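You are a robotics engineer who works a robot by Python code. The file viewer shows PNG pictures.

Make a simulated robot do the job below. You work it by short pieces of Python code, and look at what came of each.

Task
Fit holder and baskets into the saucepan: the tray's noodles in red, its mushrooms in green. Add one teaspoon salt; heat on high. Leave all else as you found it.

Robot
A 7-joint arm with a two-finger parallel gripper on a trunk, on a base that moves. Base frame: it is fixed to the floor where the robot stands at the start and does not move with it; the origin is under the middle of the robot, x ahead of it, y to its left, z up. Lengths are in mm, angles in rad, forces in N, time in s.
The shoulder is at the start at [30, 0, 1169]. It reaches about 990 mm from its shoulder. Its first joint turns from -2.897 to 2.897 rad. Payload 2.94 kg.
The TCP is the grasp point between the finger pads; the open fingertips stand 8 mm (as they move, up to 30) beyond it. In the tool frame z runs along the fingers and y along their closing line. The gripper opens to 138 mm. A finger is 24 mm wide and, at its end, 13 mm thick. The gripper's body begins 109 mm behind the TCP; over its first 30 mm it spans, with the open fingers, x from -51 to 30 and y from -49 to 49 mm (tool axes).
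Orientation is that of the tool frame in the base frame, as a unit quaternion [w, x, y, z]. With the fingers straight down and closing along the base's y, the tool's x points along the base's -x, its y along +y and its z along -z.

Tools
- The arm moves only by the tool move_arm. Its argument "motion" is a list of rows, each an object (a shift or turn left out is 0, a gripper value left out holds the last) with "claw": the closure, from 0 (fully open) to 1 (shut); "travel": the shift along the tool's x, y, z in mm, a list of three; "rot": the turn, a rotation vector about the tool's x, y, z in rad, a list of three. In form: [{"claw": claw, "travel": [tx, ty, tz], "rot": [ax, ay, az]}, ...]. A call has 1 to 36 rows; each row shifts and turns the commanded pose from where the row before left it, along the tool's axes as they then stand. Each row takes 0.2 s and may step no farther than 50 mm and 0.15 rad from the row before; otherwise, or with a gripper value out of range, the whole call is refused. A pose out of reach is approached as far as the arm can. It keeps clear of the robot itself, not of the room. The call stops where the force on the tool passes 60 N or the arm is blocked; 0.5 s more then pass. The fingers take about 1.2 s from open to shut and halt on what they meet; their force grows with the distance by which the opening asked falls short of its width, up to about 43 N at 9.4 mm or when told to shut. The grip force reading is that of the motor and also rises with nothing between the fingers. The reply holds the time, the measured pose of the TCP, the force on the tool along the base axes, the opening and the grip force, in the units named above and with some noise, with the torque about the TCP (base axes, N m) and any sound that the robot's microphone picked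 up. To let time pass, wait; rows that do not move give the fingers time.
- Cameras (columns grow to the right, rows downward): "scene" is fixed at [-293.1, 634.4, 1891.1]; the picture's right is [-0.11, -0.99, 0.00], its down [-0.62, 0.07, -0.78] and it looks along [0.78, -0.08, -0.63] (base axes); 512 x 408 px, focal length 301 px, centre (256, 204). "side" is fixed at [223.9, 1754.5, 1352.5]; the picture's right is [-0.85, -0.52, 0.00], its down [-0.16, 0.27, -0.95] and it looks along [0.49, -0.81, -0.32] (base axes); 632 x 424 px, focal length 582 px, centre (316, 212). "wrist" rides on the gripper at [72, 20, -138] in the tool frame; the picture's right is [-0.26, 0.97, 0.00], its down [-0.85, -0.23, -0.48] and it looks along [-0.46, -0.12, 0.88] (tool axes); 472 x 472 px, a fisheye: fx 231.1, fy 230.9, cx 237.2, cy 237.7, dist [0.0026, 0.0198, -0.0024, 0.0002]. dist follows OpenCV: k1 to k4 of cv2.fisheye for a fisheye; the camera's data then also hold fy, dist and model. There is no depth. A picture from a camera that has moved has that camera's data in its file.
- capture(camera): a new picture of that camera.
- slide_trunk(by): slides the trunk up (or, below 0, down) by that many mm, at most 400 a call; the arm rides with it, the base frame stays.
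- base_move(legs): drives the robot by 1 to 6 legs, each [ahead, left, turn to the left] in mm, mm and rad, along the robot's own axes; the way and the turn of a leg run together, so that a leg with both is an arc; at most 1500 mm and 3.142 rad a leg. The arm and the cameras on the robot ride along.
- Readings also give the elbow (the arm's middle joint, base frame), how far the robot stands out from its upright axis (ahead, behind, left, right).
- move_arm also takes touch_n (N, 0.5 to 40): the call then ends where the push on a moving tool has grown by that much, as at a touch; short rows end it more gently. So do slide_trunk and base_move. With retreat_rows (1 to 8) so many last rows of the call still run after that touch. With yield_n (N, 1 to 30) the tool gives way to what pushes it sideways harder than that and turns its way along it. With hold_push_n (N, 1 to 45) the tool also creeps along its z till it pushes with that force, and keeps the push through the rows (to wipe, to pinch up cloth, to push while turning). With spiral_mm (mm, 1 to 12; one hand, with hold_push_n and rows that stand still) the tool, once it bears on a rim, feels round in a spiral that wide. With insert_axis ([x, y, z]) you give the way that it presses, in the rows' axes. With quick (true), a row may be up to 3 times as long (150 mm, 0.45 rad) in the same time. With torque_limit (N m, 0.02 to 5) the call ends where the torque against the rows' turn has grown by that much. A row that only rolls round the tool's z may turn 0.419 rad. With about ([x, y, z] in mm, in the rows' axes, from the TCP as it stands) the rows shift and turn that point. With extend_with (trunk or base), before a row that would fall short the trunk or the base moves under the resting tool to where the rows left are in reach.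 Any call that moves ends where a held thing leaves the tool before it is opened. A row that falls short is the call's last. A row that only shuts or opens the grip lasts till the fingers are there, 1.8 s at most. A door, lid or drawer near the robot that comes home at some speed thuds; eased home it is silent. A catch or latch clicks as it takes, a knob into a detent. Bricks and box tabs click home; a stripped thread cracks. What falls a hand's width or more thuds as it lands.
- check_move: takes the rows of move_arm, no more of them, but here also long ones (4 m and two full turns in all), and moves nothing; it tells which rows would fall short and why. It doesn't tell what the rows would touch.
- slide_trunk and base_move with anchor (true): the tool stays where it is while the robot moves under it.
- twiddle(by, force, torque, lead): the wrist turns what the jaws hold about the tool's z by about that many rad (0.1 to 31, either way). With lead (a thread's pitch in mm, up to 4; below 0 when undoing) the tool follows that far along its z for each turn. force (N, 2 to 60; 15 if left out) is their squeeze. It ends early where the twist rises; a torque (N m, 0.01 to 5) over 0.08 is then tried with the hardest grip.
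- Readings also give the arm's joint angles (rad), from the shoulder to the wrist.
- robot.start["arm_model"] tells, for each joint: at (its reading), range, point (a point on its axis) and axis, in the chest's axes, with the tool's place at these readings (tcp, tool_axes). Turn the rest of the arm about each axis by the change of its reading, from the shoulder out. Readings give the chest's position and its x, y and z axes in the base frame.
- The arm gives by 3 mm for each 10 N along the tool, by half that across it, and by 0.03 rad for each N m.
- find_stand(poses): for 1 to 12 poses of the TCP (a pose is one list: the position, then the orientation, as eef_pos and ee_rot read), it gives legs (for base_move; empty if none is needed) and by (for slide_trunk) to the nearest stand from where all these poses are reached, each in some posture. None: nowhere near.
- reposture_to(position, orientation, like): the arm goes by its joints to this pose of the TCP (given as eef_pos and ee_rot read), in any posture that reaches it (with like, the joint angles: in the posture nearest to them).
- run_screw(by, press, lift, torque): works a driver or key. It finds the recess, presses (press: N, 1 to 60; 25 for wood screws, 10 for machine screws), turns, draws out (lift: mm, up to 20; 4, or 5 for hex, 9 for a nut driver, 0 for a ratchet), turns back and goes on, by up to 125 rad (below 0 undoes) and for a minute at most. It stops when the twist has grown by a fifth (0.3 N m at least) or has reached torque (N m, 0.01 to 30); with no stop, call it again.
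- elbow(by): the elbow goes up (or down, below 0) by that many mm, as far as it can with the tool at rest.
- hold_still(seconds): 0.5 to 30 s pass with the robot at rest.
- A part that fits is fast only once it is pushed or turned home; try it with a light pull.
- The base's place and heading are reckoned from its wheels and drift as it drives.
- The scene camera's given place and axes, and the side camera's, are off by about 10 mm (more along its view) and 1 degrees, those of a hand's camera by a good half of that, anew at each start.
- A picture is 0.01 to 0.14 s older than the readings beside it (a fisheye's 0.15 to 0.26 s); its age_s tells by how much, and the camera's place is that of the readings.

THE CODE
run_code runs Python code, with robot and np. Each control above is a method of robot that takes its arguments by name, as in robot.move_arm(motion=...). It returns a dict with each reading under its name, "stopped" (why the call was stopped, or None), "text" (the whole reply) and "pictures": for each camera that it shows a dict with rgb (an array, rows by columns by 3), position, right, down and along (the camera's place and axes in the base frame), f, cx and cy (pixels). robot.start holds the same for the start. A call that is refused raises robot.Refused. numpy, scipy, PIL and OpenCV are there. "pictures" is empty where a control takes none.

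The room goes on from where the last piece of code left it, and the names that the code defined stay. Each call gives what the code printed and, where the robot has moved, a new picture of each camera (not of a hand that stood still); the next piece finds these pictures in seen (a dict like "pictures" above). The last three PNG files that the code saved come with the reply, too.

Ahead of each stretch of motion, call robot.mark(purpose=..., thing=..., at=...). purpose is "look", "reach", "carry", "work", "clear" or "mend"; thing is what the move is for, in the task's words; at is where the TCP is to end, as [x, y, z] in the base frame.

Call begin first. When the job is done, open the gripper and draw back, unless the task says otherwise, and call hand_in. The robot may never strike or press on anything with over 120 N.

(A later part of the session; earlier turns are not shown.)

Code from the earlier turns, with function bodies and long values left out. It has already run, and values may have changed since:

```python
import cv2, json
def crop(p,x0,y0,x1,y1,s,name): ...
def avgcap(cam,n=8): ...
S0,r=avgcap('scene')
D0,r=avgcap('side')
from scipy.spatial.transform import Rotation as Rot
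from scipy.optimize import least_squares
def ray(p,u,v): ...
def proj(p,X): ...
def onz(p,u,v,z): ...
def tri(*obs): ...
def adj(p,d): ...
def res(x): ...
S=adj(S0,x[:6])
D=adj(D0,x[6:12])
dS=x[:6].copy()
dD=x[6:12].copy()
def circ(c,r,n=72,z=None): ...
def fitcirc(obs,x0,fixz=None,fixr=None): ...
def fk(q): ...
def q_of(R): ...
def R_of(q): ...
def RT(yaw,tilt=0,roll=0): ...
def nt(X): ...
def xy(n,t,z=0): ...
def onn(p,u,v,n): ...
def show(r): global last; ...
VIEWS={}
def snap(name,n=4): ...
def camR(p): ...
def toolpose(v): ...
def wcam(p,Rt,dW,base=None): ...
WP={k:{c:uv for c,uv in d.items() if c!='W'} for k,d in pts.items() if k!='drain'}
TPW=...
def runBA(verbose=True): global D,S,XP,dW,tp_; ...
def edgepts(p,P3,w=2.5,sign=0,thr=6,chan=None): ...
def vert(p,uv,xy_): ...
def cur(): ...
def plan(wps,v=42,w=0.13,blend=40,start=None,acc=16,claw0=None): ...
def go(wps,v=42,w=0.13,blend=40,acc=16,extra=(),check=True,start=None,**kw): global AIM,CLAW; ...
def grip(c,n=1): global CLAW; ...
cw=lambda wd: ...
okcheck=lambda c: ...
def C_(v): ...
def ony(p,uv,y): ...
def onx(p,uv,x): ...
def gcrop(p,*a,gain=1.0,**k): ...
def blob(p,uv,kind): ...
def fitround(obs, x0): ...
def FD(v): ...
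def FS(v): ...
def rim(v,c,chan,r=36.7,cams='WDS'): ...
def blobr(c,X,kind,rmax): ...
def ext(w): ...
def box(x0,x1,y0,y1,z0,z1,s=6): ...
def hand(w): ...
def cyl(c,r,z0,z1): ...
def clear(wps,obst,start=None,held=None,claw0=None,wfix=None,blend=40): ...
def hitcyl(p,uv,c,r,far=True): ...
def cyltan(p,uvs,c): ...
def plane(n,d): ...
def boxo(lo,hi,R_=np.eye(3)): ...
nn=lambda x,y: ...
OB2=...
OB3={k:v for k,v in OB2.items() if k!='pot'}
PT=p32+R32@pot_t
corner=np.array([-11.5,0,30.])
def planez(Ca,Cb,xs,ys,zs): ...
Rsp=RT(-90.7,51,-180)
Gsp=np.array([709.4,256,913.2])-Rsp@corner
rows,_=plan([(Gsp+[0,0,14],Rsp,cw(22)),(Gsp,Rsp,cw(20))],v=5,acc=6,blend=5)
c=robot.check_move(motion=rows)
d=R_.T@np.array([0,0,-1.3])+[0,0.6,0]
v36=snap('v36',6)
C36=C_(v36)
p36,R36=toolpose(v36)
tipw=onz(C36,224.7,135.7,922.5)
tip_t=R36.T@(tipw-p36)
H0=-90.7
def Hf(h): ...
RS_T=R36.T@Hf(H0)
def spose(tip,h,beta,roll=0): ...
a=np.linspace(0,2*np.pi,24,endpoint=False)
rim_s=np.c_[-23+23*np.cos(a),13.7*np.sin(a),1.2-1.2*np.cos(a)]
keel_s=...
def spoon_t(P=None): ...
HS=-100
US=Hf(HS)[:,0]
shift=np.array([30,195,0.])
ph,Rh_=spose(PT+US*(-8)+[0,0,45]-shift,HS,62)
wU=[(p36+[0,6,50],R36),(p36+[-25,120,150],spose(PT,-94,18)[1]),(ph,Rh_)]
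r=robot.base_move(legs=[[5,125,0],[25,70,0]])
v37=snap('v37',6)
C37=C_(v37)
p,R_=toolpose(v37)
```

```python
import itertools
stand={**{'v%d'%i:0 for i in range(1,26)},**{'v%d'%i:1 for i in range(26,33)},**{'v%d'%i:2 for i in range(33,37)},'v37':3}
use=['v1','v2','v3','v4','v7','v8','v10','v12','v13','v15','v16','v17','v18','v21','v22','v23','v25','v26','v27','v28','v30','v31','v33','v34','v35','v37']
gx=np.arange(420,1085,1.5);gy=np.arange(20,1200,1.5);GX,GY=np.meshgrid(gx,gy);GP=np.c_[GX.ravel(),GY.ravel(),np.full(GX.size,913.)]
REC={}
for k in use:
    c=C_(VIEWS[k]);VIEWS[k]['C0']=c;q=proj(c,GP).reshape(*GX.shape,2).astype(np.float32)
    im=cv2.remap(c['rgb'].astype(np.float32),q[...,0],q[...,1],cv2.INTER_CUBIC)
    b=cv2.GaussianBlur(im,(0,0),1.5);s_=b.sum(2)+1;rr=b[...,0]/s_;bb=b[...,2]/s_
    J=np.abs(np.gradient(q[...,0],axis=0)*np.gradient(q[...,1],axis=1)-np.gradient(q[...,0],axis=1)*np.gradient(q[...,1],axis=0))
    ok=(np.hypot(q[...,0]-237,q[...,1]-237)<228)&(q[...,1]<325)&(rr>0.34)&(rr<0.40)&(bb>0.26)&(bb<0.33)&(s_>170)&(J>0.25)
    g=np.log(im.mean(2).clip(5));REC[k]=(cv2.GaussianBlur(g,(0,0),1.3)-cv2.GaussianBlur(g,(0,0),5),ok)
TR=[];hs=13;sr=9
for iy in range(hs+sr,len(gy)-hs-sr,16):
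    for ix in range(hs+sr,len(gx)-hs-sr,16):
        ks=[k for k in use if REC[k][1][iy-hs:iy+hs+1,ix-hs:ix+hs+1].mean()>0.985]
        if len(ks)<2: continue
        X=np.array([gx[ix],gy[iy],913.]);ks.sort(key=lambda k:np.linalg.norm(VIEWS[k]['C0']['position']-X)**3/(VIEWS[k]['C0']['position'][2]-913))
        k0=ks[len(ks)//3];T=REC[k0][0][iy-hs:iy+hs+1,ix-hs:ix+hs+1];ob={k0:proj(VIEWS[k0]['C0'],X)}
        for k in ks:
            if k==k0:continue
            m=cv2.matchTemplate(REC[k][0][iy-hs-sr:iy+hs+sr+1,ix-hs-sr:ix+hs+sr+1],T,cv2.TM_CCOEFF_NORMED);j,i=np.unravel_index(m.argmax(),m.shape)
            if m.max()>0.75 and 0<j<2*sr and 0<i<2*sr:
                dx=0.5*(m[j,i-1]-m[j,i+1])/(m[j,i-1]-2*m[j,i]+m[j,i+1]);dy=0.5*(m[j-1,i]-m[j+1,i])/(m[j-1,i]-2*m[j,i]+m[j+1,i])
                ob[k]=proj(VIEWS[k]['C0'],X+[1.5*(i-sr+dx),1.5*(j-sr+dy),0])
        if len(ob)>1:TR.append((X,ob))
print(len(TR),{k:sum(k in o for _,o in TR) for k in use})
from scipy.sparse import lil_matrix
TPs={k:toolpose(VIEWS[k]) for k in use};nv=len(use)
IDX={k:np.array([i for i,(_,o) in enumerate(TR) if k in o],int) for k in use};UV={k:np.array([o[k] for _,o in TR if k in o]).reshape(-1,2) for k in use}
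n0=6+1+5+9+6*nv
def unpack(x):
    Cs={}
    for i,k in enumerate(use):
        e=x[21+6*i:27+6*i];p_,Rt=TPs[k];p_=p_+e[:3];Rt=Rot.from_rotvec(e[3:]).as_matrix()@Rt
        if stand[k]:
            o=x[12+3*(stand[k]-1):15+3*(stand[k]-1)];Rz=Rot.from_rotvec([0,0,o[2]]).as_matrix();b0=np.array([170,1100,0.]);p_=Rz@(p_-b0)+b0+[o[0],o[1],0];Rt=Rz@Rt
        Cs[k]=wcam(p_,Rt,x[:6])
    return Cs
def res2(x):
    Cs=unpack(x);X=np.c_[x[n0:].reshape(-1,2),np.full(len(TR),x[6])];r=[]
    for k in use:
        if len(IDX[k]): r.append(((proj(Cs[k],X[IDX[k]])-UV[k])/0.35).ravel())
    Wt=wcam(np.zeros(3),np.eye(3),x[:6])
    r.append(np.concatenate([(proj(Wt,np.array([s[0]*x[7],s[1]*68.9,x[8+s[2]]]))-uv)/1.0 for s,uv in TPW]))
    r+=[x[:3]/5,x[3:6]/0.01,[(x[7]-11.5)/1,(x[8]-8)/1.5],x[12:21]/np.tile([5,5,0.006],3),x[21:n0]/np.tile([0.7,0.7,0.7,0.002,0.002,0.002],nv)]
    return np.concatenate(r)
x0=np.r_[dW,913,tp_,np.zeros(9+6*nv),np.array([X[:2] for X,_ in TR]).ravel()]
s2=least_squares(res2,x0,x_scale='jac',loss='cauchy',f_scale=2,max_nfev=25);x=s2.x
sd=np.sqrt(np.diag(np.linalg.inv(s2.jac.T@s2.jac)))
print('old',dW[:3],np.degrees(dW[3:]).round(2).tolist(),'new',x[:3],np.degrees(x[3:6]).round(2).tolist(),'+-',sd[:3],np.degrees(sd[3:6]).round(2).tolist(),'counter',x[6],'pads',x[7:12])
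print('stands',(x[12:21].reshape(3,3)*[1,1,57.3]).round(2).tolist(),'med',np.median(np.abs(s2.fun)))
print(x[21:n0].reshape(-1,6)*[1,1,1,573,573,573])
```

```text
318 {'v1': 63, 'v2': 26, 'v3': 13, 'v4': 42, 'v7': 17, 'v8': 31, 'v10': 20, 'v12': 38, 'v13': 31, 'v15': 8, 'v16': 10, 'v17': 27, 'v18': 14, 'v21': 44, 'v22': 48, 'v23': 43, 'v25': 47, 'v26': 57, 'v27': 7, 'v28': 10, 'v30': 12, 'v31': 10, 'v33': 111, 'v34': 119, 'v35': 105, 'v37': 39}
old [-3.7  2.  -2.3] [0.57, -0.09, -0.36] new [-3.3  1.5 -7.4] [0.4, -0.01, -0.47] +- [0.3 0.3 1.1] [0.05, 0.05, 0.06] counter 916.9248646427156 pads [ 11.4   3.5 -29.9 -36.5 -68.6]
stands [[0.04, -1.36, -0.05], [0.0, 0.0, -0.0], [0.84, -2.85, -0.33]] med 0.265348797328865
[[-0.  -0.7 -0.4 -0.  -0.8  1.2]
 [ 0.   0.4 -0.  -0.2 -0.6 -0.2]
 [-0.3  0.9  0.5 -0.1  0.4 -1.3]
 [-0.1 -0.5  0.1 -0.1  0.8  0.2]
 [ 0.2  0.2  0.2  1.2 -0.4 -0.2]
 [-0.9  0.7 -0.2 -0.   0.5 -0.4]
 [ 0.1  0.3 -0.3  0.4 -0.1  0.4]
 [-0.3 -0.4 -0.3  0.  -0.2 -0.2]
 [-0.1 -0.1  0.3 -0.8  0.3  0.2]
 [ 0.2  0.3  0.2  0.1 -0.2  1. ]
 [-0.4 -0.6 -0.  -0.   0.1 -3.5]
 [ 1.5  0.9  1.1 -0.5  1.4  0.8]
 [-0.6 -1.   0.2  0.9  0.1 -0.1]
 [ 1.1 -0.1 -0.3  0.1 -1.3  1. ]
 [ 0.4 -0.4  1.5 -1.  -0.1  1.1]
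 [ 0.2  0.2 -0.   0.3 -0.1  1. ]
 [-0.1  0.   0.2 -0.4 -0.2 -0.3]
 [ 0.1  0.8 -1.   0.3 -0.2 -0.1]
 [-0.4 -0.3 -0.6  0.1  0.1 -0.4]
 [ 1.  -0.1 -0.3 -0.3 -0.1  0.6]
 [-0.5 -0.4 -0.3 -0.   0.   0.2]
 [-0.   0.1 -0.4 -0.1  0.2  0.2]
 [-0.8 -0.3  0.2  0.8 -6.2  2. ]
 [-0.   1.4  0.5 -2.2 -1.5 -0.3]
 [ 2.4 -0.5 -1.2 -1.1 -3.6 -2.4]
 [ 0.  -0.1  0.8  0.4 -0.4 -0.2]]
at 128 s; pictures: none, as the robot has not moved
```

```python
dW=x[:6].copy();tp_=x[7:12].copy();ZC=916.5
CB=unpack(x)
# refit fixed cameras against the wrist views
WP2={k:{c:uv for c,uv in d.items()} for k,d in WP.items()}
WP2['mill'].update({'v22':(66,317.8),'v25':(366.5,180),'v13':(50.8,343.7),'v26':(378.5,141)});WP2['jarlid']['v25']=(229.5,149.5);WP2['salt'].update({'v22':(98.3,274.5),'v25':(360,90.5),'v13':(82.3,311.7)})
WP2['timer']['v33']=(203,113);WP2['stain']['v33']=(254,117.5)
WP2['hk']={'D':(102.3,267.2),'v13':(175.7,194.7)}
nm=list(WP2);X0=np.array([tri(*[({**CB,'S':S,'D':D}[c],*uv) for c,uv in WP2[n].items()])[0] for n in nm])
def res3(y):
    C={**CB,'S':adj(S0,y[:6]),'D':adj(D0,y[6:12])};r=[]
    for n,P_ in zip(nm,y[12:].reshape(-1,3)):
        for c,uv in WP2[n].items(): r+=list((proj(C[c],P_)-uv)/(0.4 if c=='S' else 2.5 if c=='v33' else 0.6))
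    return np.r_[r,y[:3]/12,y[3:6]/.02,y[6:9]/12,y[9:12]/.02]
s3=least_squares(res3,np.r_[dS,dD,X0.ravel()],x_scale='jac',loss='soft_l1');S=adj(S0,s3.x[:6]);D=adj(D0,s3.x[6:12]);print(np.sqrt(np.mean(s3.fun**2)))
XP2=dict(zip(nm,s3.x[12:].reshape(-1,3)));print({k:XP2[k] for k in ('mill','salt','hk','knob','sillL')})
C36=C_(v36);C37=C_(v37)
bw36=[(224.7,135.7),(217,139),(212.3,147),(211,156),(213.5,163.5),(220,167),(230,165.5),(236,159.5),(238.5,151),(235.5,142.5),(230.5,137.3)]
B=np.array([onz(C36,*uv,ZC+9.5) for uv in bw36]);el=cv2.fitEllipse(B[:,:2].astype(np.float32));print(el)
bcw=np.array([el[0][0],el[0][1],ZC+9.5]);Lb=max(el[1])/2;Wb=min(el[1])/2
tipw=bcw+Hf(H0)[:,0]*Lb-[0,0,1];tip_t=R36.T@(tipw-p36);print(tip_t)
rim_s=np.c_[-Lb+Lb*np.cos(a),Wb*np.sin(a),1-np.cos(a)]
e=edgepts(C37,circ(onz(C37,222,127,993),27.3,60),3,1,thr=25);e2=edgepts(C37,circ(onz(C37,222,127,993),30.7,60),2.5,-1,thr=25)
rimD37=[(379.3,230.5),(385,227.3),(395,226.3),(406,228.3),(411.7,232.5),(405,236.7),(395,237),(384,235)]
fi=fitcirc([(C37,e)],[620,875,993,27.3],fixz=993);fo=fitcirc([(C37,e2)],[620,875,993,30.7],fixz=993);print(fi,fo)
mid=[(198.5,128),(201.5,115.5),(210,108),(221,105.6),(234,109),(242.5,117),(245.2,127),(242,139),(203,141)]
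f37=fitcirc([(C37,mid),(D,rimD37)],[620,875,993,29]);print(f37)
p,R_=toolpose(v37)
gcrop(C37,165,90,285,220,7,'a.png',pts=np.vstack([proj(C37,spoon_t(rim_s)@R_.T+p),proj(C37,circ(f37[0],29.1,24))]))
gcrop(v37['D'],360,130,430,250,10,'b.png',pts=np.vstack([proj(D,spoon_t()@R_.T+p),proj(D,circ(f37[0],29.1,24))]))
```

```text
0.5957007691338648
{'mill': array([ 999.7,  775.8, 1097.3]), 'salt': array([1016.1,  854. ,  994.7]), 'hk': array([ 844.8, 1304.5, 1039.2]), 'knob': array([543.4, 929.6, 963.6]), 'sillL': array([1054.5, 1086.7, 1189.8])}
((708.1646118164062, 179.7360382080078), (27.26250457763672, 43.67216110229492), 176.30917358398438)
[ 58.3   0.7 100.5]
(array([622.1, 874.3, 993. ,  26.7]), np.float64(0.2334407400355401)) (array([622.1, 874.2, 993. ,  30.5]), np.float64(0.5250463925678558))
(array([621.4, 873.5, 996.4,  28.4]), np.float64(0.5955288145372152))
at 128 s; pictures: a.png, b.png
```

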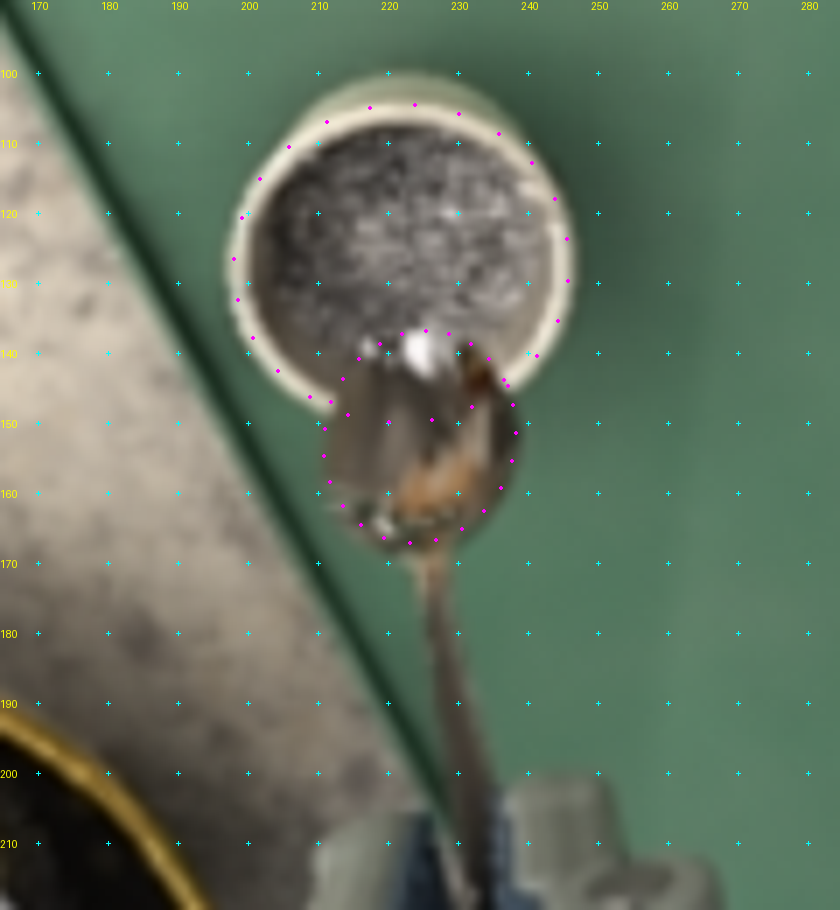

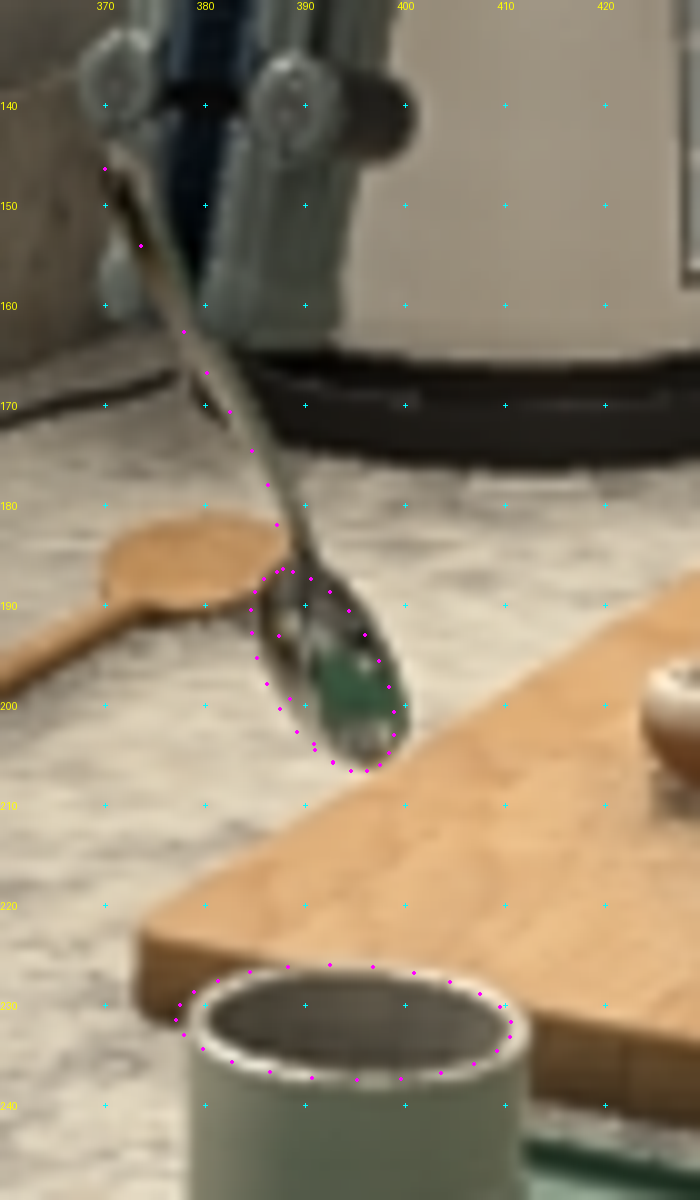

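```python
PT=np.array([621.6,873.7,995.5]);RI=26.5
def potwall(P):
    rr=np.hypot(P[:,0]-PT[0],P[:,1]-PT[1]);dr=np.maximum(RI-rr,rr-30.5);dz=P[:,2]-PT[2]
    return np.hypot(np.maximum(dr,0),np.maximum(dz,0))+np.minimum(np.maximum(dr,dz),0)
uu=np.arange(-135,-4,1.5);keel_d=np.c_[uu,0*uu,np.interp(uu,keel_s[::-1,0],keel_s[::-1,2])]
SPN=np.vstack([rim_s,keel_d,keel_d[uu<-46]+[0,3,0],keel_d[uu<-46]-[0,3,0]])
def sp_(s,z,b,roll=0): return spose(PT+US*s+[0,0,z],HS,b,roll)
def clr(s,z,b):
    p_,Rt=sp_(s,z,b);d=potwall(spoon_t(SPN)@Rt.T+p_);return round(d[:24].min(),1),round(d[24:].min(),1),round(potwall(hand(8)['fingers']@Rt.T+p_).min(),1)
ins=[(-8,2,70),(-2,-25,66),(6,-43,61),(13,-52,57),(20,-51,50)]
for w_ in ins: print(w_,clr(*w_))
for z in (-48,-42,-36,-30,-24,-18,-12,-6,0,6,12):
    bs=[b for b in np.arange(0,60,.5) if clr(23,z,b)[1]>=2.5 and (z>=0 or b>np.degrees(np.arctan2(-z-6,56)))]
    print(z,bs[0],clr(23,z,bs[0]))
```

```text
(-8, 2, 70) (np.float64(15.0), np.float64(13.6), np.float64(83.8))
(-2, -25, 66) (np.float64(8.7), np.float64(5.4), np.float64(55.1))
(6, -43, 61) (np.float64(11.9), np.float64(8.9), np.float64(34.5))
(13, -52, 57) (np.float64(12.5), np.float64(7.2), np.float64(23.0))
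(20, -51, 50) (np.float64(6.5), np.float64(4.8), np.float64(18.7))
-48 44.5 (np.float64(3.5), np.float64(2.5), np.float64(16.8))
-42 40.5 (np.float64(3.5), np.float64(2.8), np.float64(19.6))
-36 36.0 (np.float64(3.5), np.float64(2.8), np.float64(22.3))
-30 31.5 (np.float64(3.5), np.float64(2.7), np.float64(25.2))
-24 26.5 (np.float64(3.5), np.float64(2.7), np.float64(27.6))
-18 21.0 (np.float64(3.5), np.float64(2.5), np.float64(29.7))
-12 15.5 (np.float64(3.5), np.float64(2.8), np.float64(31.3))
-6 9.0 (np.float64(3.5), np.float64(2.7), np.float64(32.2))
0 2.0 (np.float64(3.5), np.float64(2.6), np.float64(32.3))
6 0.0 (np.float64(6.9), np.float64(6.6), np.float64(33.8))
12 0.0 (np.float64(12.5), np.float64(11.7), np.float64(36.7))
at 128 s; pictures: none, as the robot has not moved
```

```python
robot.mark(purpose='work',thing='salt',at=sp_(6,-43,61)[0].round().tolist())
r=go([sp_(*w_) for w_ in ins[:3]],v=5,w=0.035,acc=5,blend=8,touch_n=2.5)
def look(name,n=4):
    v=snap(name,n);c=C_(v);p_,Rt=toolpose(v)
    t=p_+Rt@tip_t-PT;print('tip s,l,z',round(t@US,1),round(t@Hf(HS)[:,1],1),round(t[2],1))
    gcrop(c,170,105,280,215,9,'a.png',pts=np.vstack([proj(c,spoon_t(rim_s[::2])@Rt.T+p_),proj(c,circ(PT,28.6,24))]))
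    gcrop(v['D'],340,160,440,290,8,'b.png',pts=proj(D,circ(PT,28.6,24))+[1.5,0])
    return v,c
v38,C38=look('v38')
```

```text
19 rows; every row is in reach
stopped: None | t 132.6 | pos [ 628.4  906.6 1063. ] nt [ 563.6  948.2 1063. ] | q [0.066, -0.639, 0.764, 0.056] | F [-0.6, -0.2, -0.7] M [-0.04, 0.01, -0.01] | w 8.1 gf 43.2
["joints allow a turn about the tool's z of: [5.76, -1.92]", 'stops so far: 1']
  err [0.6 0.  2.3] [ 0.04  0.06 -0.27] joints [0.846, 0.504, 0.347, 1.763, -0.003, 0.96, -1.92]
tip s,l,z 5.8 0.3 -40.7
at 133 s; pictures: scene, wrist, side, a.png, b.png
```

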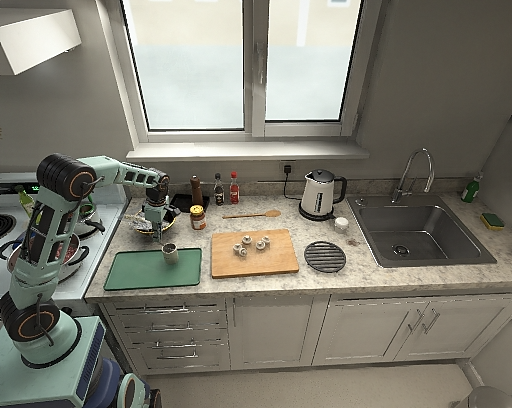

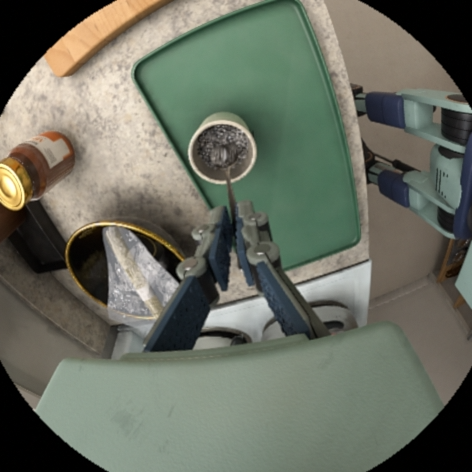

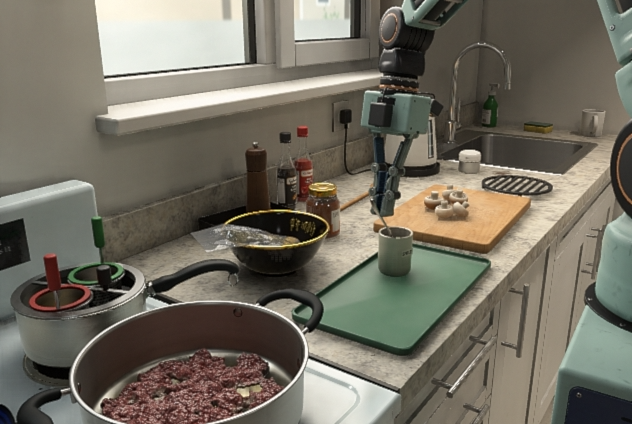

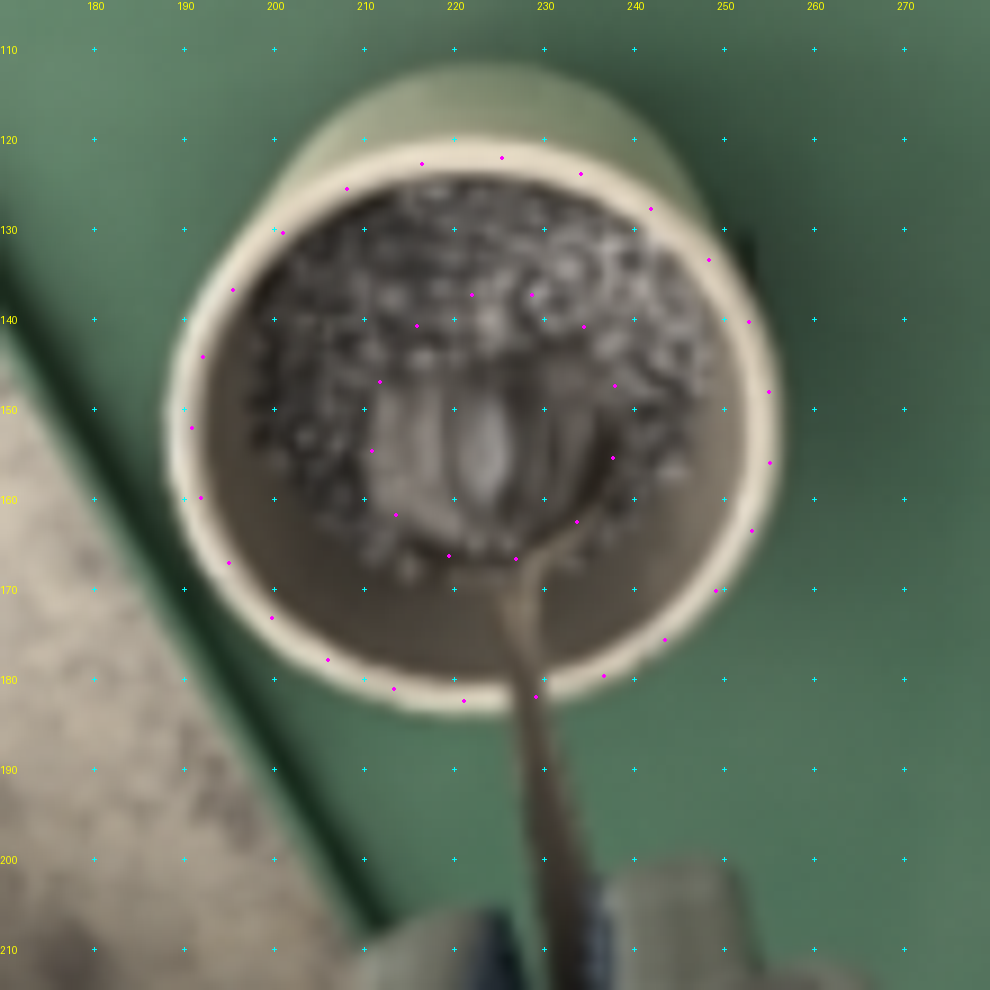

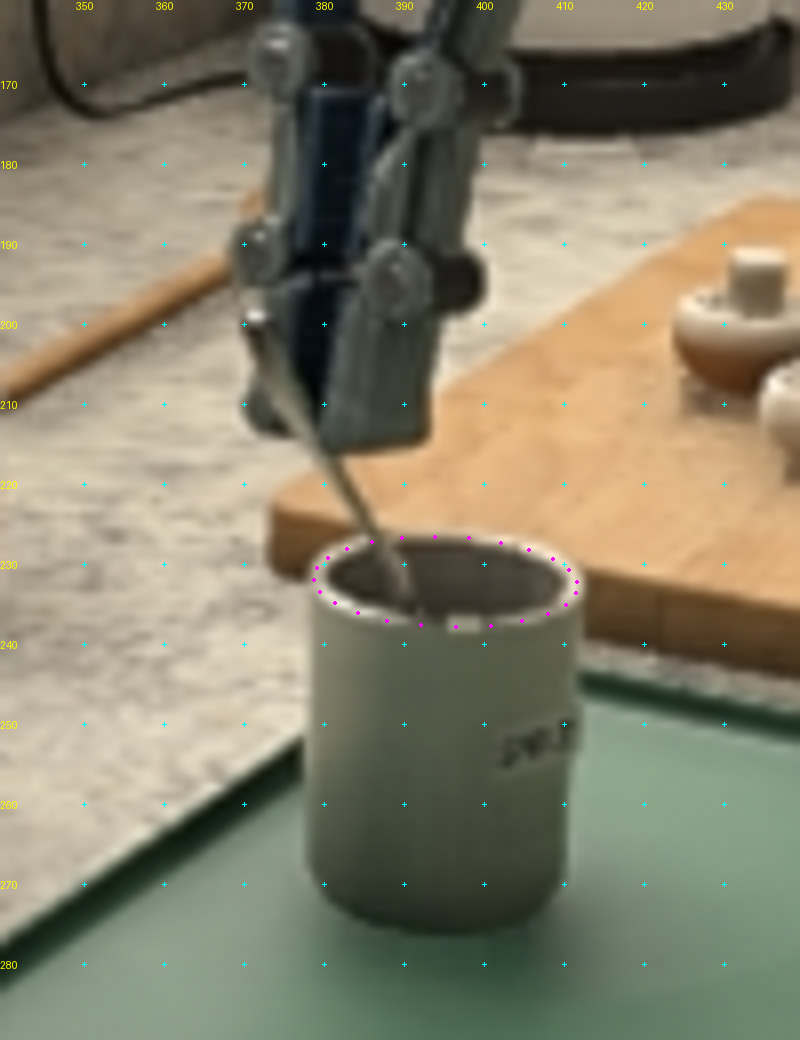

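```python
ins2=[(12,-57,60),(20.5,-57,53)]
print([clr(*w_) for w_ in ins2])
robot.mark(purpose='work',thing='salt',at=sp_(*ins2[-1])[0].round().tolist())
r=go([sp_(*w_) for w_ in ins2],v=3.5,w=0.025,acc=4,blend=6,touch_n=2.5)
v39,C39=look('v39')
```

```text
[(np.float64(12.6), np.float64(6.8), np.float64(19.9)), (np.float64(6.0), np.float64(4.3), np.float64(15.1))]
11 rows; every row is in reach
stopped: None | t 136.4 | pos [ 626.7  907.2 1039.4] nt [ 561.9  948.7 1039.4] | q [0.014, -0.645, 0.764, 0.008] | F [-0.1, 0.6, 0.7] M [0.02, 0.02, -0.01] | w 8.1 gf 42.7
["joints allow a turn about the tool's z of: [5.76, -1.92]", 'stops so far: 1']
  err [-1.1 -0.2 -1.1] [-0.19 -0.27  0.23] joints [0.731, 0.494, 0.284, 1.836, -0.134, 0.84, -1.784]
tip s,l,z 21.2 -0.3 -58.0
at 137 s; pictures: scene, wrist, side, a.png, b.png
```

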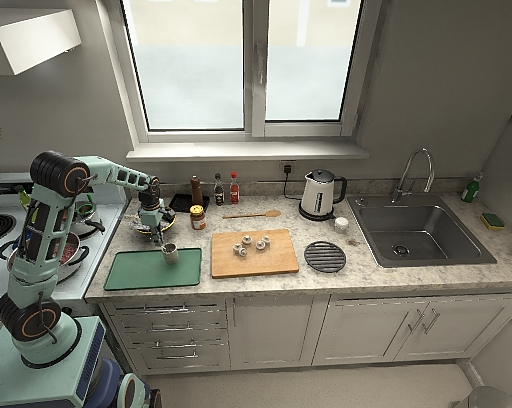

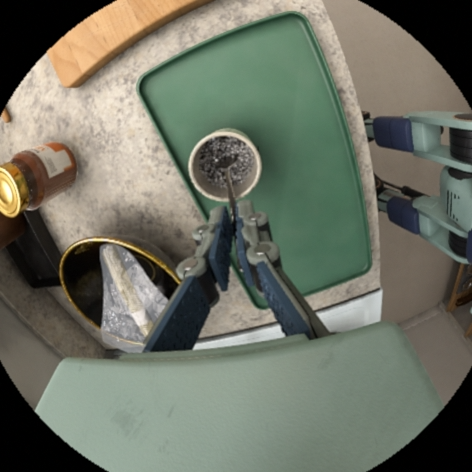

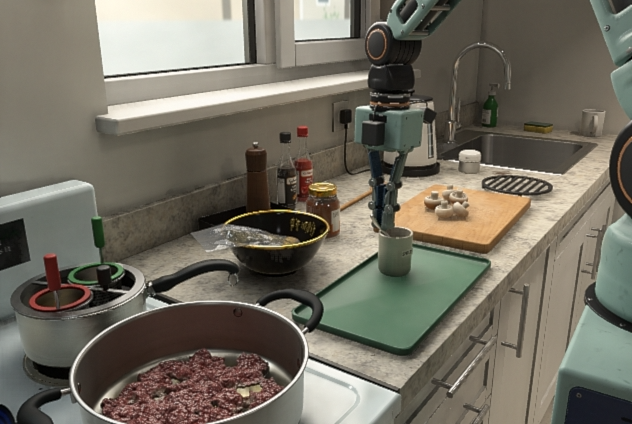

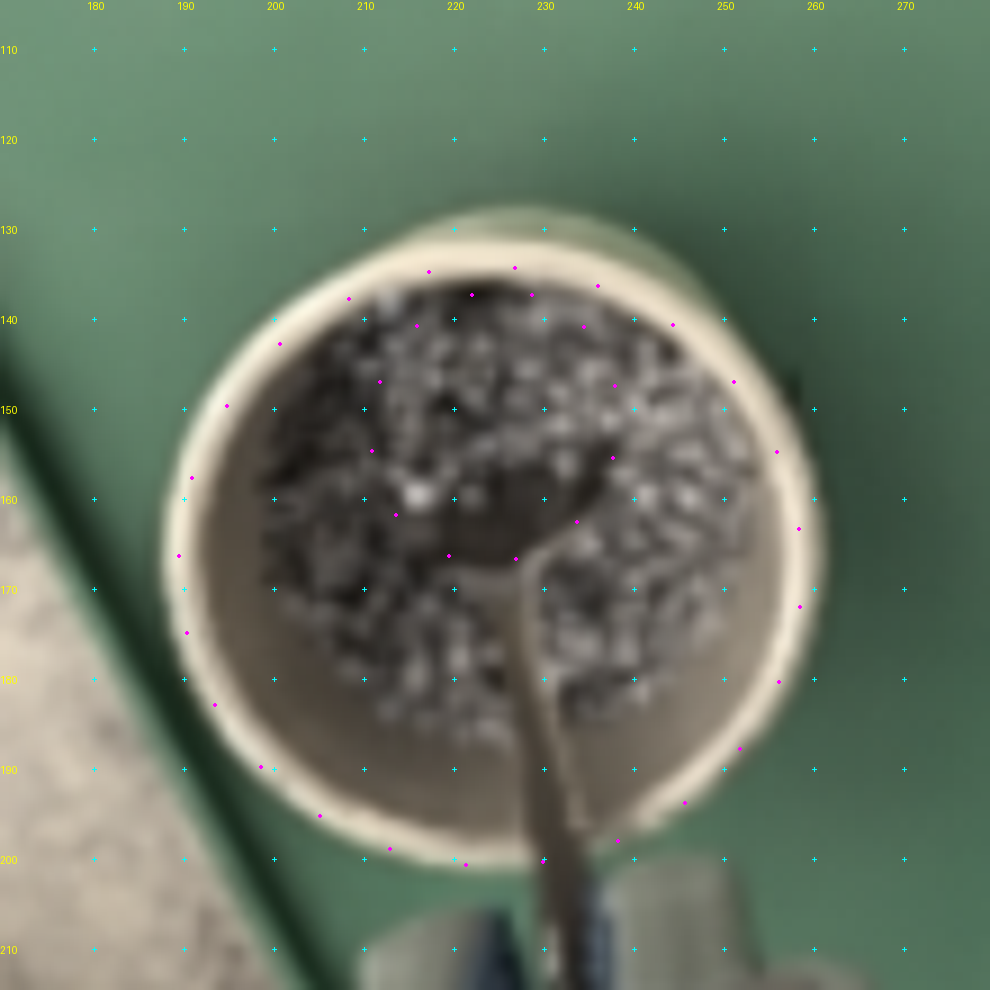

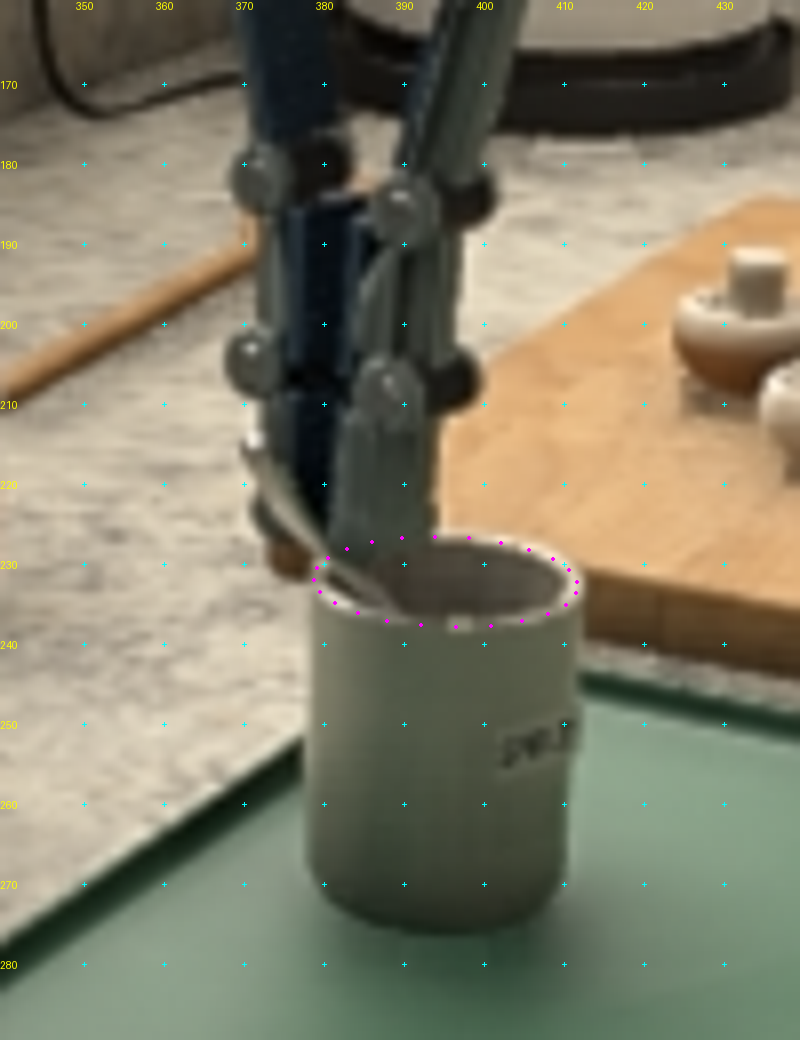

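```python
up=[(23.7,-48,44.5),(23.7,-36,36),(23.7,-24,26.5),(23.7,-12,15.5),(23,-2,5),(22,3,0)]
robot.mark(purpose='work',thing='salt',at=sp_(*up[-1])[0].round().tolist())
r=go([sp_(*w_) for w_ in up],v=4,w=0.04,acc=2,blend=6,touch_n=3)
v40,C40=look('v40',8)
gcrop(C40,200,125,250,180,18,'c.png',step=0)
```

```text
25 rows; every row is in reach
stopped: None | t 142.9 | pos [ 638.9  966.1 1017.4] nt [ 570.  1008.3 1017.4] | q [-0.33, -0.579, 0.691, -0.279] | F [0.1, 0.7, -0.8] M [0.03, 0.0, -0.02] | w 8.1 gf 42.9
["joints allow a turn about the tool's z of: [5.236, -2.443]", 'stops so far: 1']
  err [0.3 1.4 0.5] [-0.11 -0.09 -0.09] joints [-0.148, 0.717, -0.07, 1.883, -0.944, 1.096, -0.606]
tip s,l,z 20.7 -0.2 3.7
at 143 s; pictures: scene, wrist, side, a.png, b.png, c.png
```

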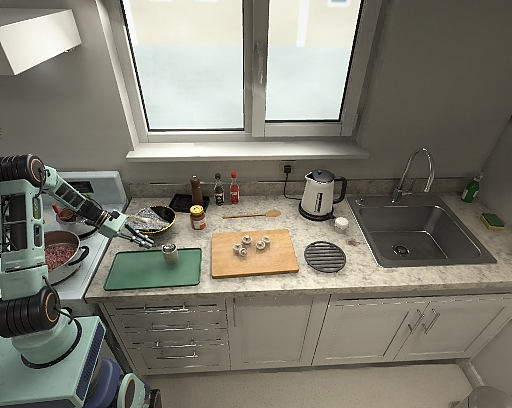

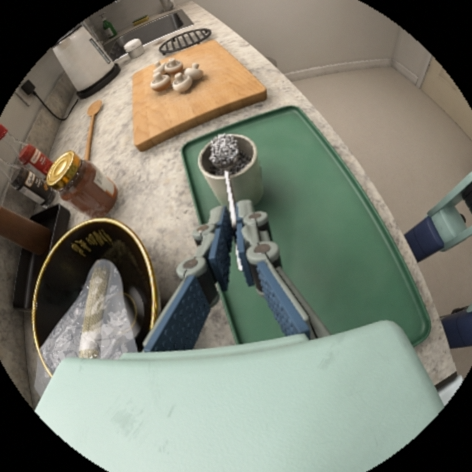

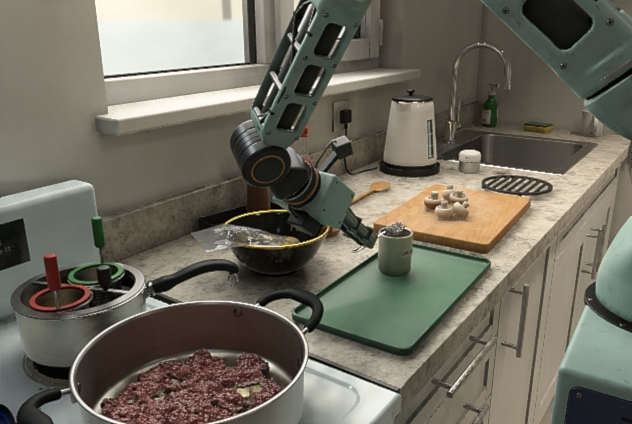

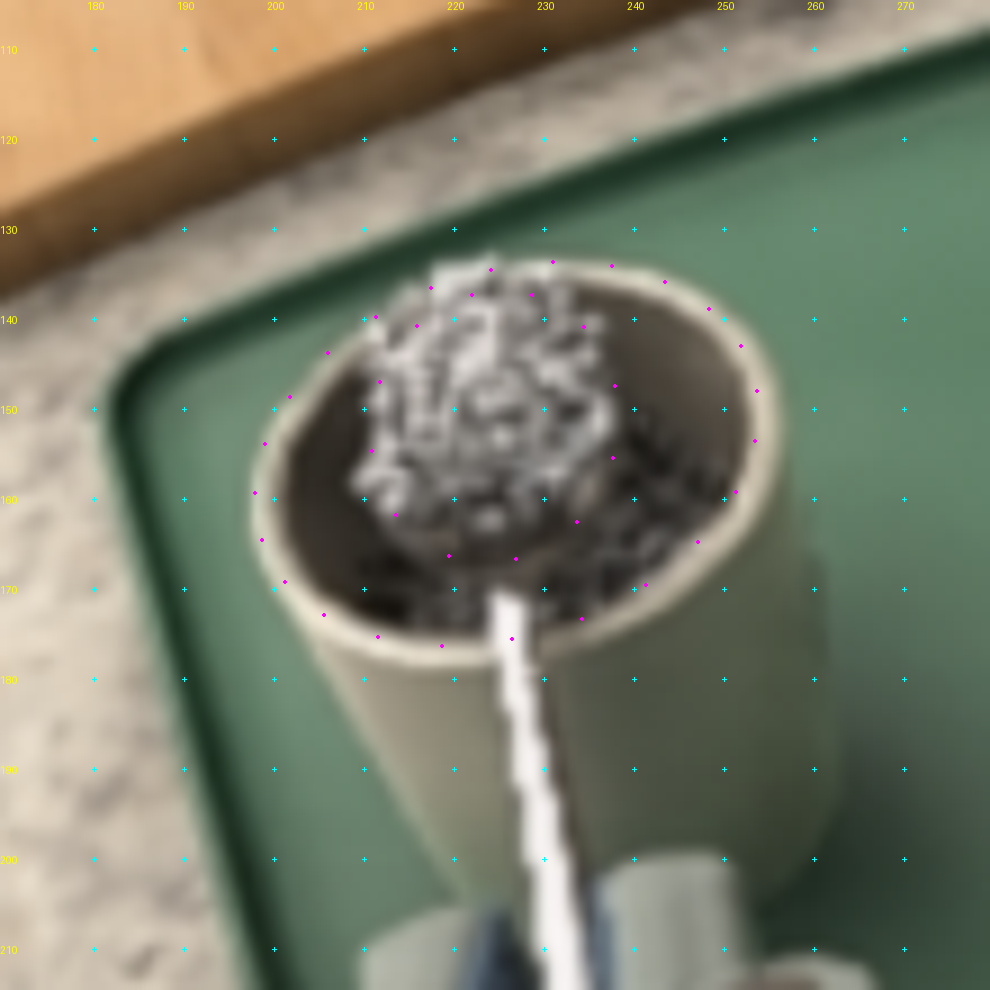

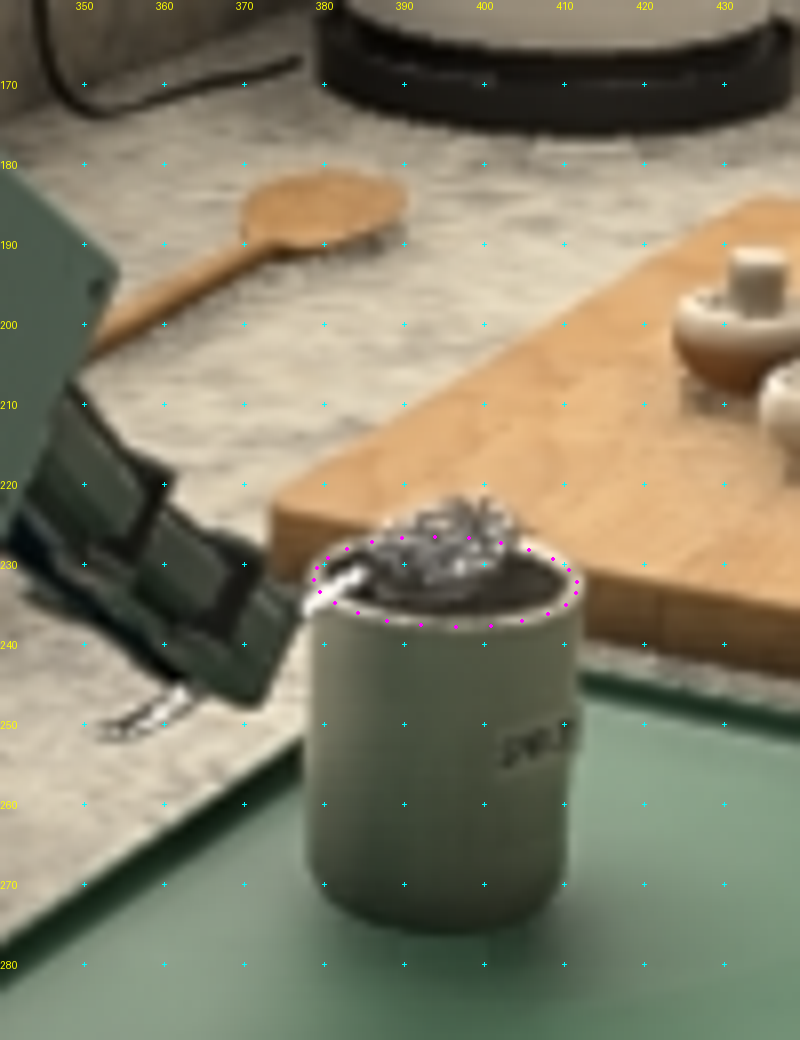

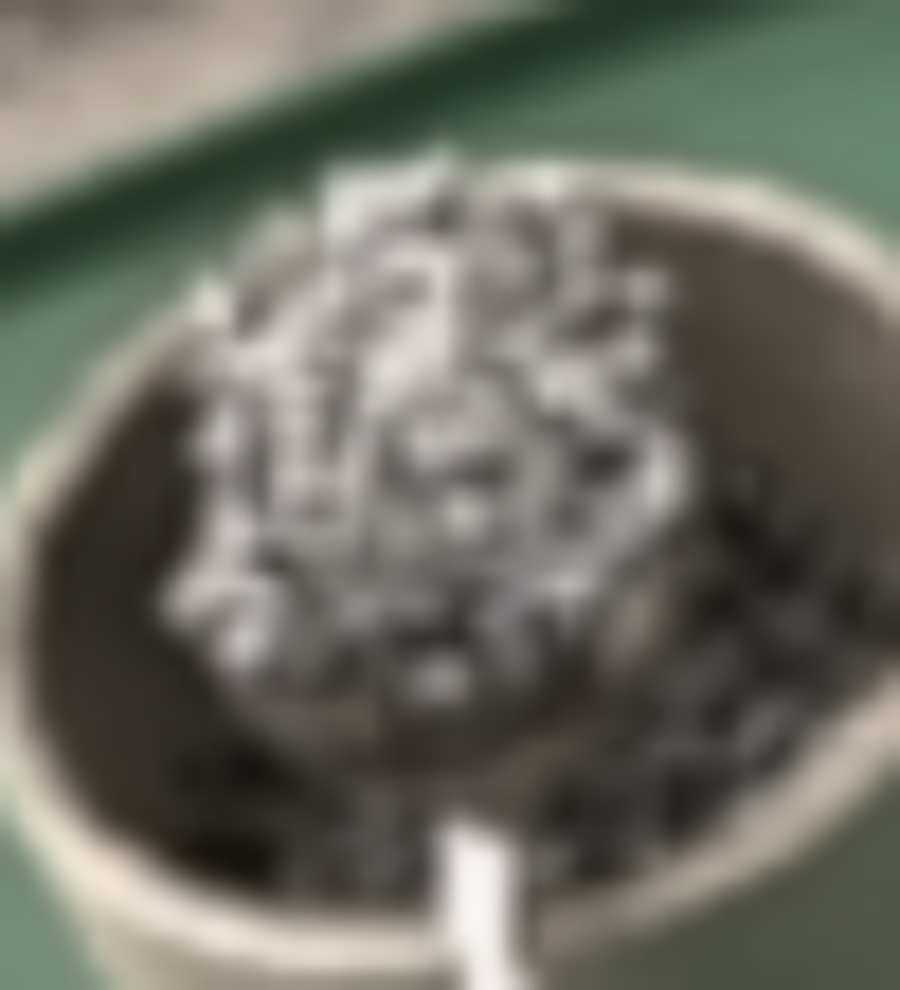

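```python
OB4={'pot':potwall,'bowl':cyl([818,957],100,900,998),'bag':cyl([830,1080],50,900,1020),'panh':cyl([745,1165],25,980,1030),'panh2':cyl([790,1215],25,980,1025),'big':cyl([638,1352],128,900,1005),'bigh':cyl([585,1215],45,960,1024),
'rh':cyl([847,1379],7,1000,1085),'gh':cyl([917,1254],7,1000,1085),'hk':cyl([845,1305],9,1000,1040),'jar':OB2['jar']}
wV=[sp_(21,14,-4),sp_(18,70,-5),spose([715,1090,1078],-52,-5),spose([830,1320,1075],-3,-5),spose([832,1323,1045],-2,-2)]
print(clear(wV,OB4,held=spoon_t(SPN),wfix=8,blend=45))
rows,poses=plan(wV,v=24,w=0.085,acc=3,blend=45);print(len(rows))
B=np.array([p_+Rt@(tip_t+RS_T@[-20,0,0]) for p_,Rt in poses]);print('max acc mm/s2',np.linalg.norm(np.diff(B,2,axis=0),axis=1).max()/0.04)
wDump=[spose([833,1323,1018],-2,8),spose([833,1323,1008],-2,30),spose([835,1323,1002],-2,62)]
rows2,_=plan(wV+wDump,v=48,w=0.148,acc=48);print(len(rows2),robot.check_move(motion=rows2)['text'])
print(clear(wDump,OB4,start=wV[-1],held=spoon_t(SPN),wfix=8,blend=10))
```

```text
{'pot': (5.5, 'held', 0.0), 'bowl': (53.2, 'fingers', 0.0), 'bag': (75.8, 'body', 0.01), 'panh': (36.3, 'held', 0.7), 'panh2': (40.6, 'held', 0.78), 'big': (26.2, 'fingers', 0.99), 'bigh': (33.8, 'held', 0.54), 'rh': (43.7, 'held', 0.99), 'gh': (96.5, 'held', 0.89), 'hk': (11.8, 'held', 0.99), 'jar': (190.9, 'held', 0.03)}
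32
max acc mm/s2 281.02913608870915
22 every row is in reach
{'pot': (389.8, 'body', 0.0), 'bowl': (253.6, 'held', 0.8), 'bag': (179.8, 'held', 0.98), 'panh': (115.7, 'fingers', 0.16), 'panh2': (72.0, 'held', 0.11), 'big': (17.4, 'fingers', 0.14), 'bigh': (65.3, 'body', 0.0), 'rh': (39.4, 'held', 0.98), 'gh': (96.2, 'held', 0.77), 'hk': (6.1, 'held', 0.8), 'jar': (505.8, 'fingers', 0.98)}
at 143 s; pictures: scene, wrist, side
```

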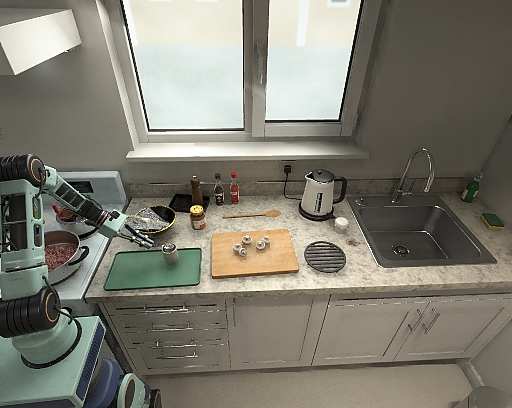

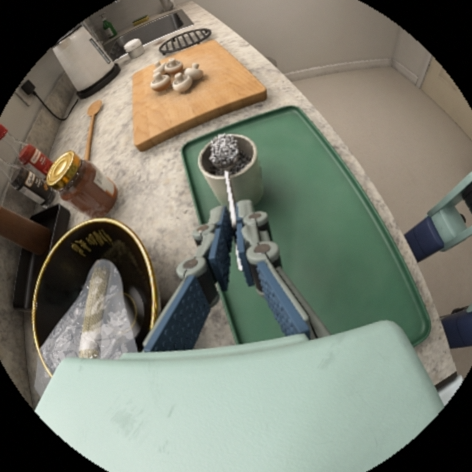

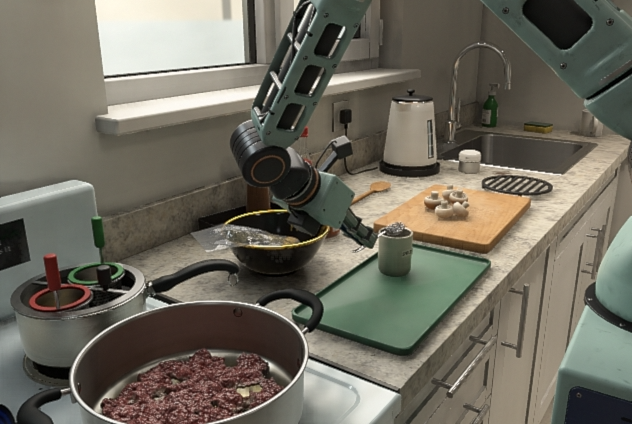

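```python
robot.mark(purpose='carry',thing='salt',at=wV[-1][0].round().tolist())
r=go(wV,v=22,w=0.078,acc=2.6,blend=45)
v41=snap('v41',8);C41=C_(v41);p,R_=toolpose(v41)
print('tip',p+R_@tip_t)
HC=np.array([883.5,1319,1007.])
gcrop(C41,150,80,330,220,7,'a.png',pts=np.vstack([proj(C41,circ(HC,84.8,36)),proj(C41,circ(HC,72.5,36)),proj(C41,[XP2['hk'],[833,1323,1007]])]))
gcrop(v41['D'],0,220,240,360,6,'b.png',pts=np.vstack([proj(D,circ(HC,84.8,36)),proj(D,spoon_t(rim_s[::2])@R_.T+p)]))
gcrop(C41,200,125,250,180,14,'c.png',step=0)
```

```text
35 rows; every row is in reach
stopped: None | t 150.3 | pos [ 717.  1326.2 1060.1] nt [ 622.7 1373.  1060.1] | q [0.005, 0.894, -0.018, 0.447] | F [0.6, -0.2, -0.1] M [0.0, 0.0, 0.0] | w 8.1 gf 43.1
["joints allow a turn about the tool's z of: [4.887, -3.491]", 'stops so far: 1']
  err [-0.8 -1.2  1. ] [ 0.43  0.01 -0.17] joints [-0.478, 0.449, 0.14, 2.285, -2.18, 0.677, -0.463]
tip [ 831.2 1321.6 1045.9]
at 150 s; pictures: scene, wrist, side, a.png, b.png, c.png
```

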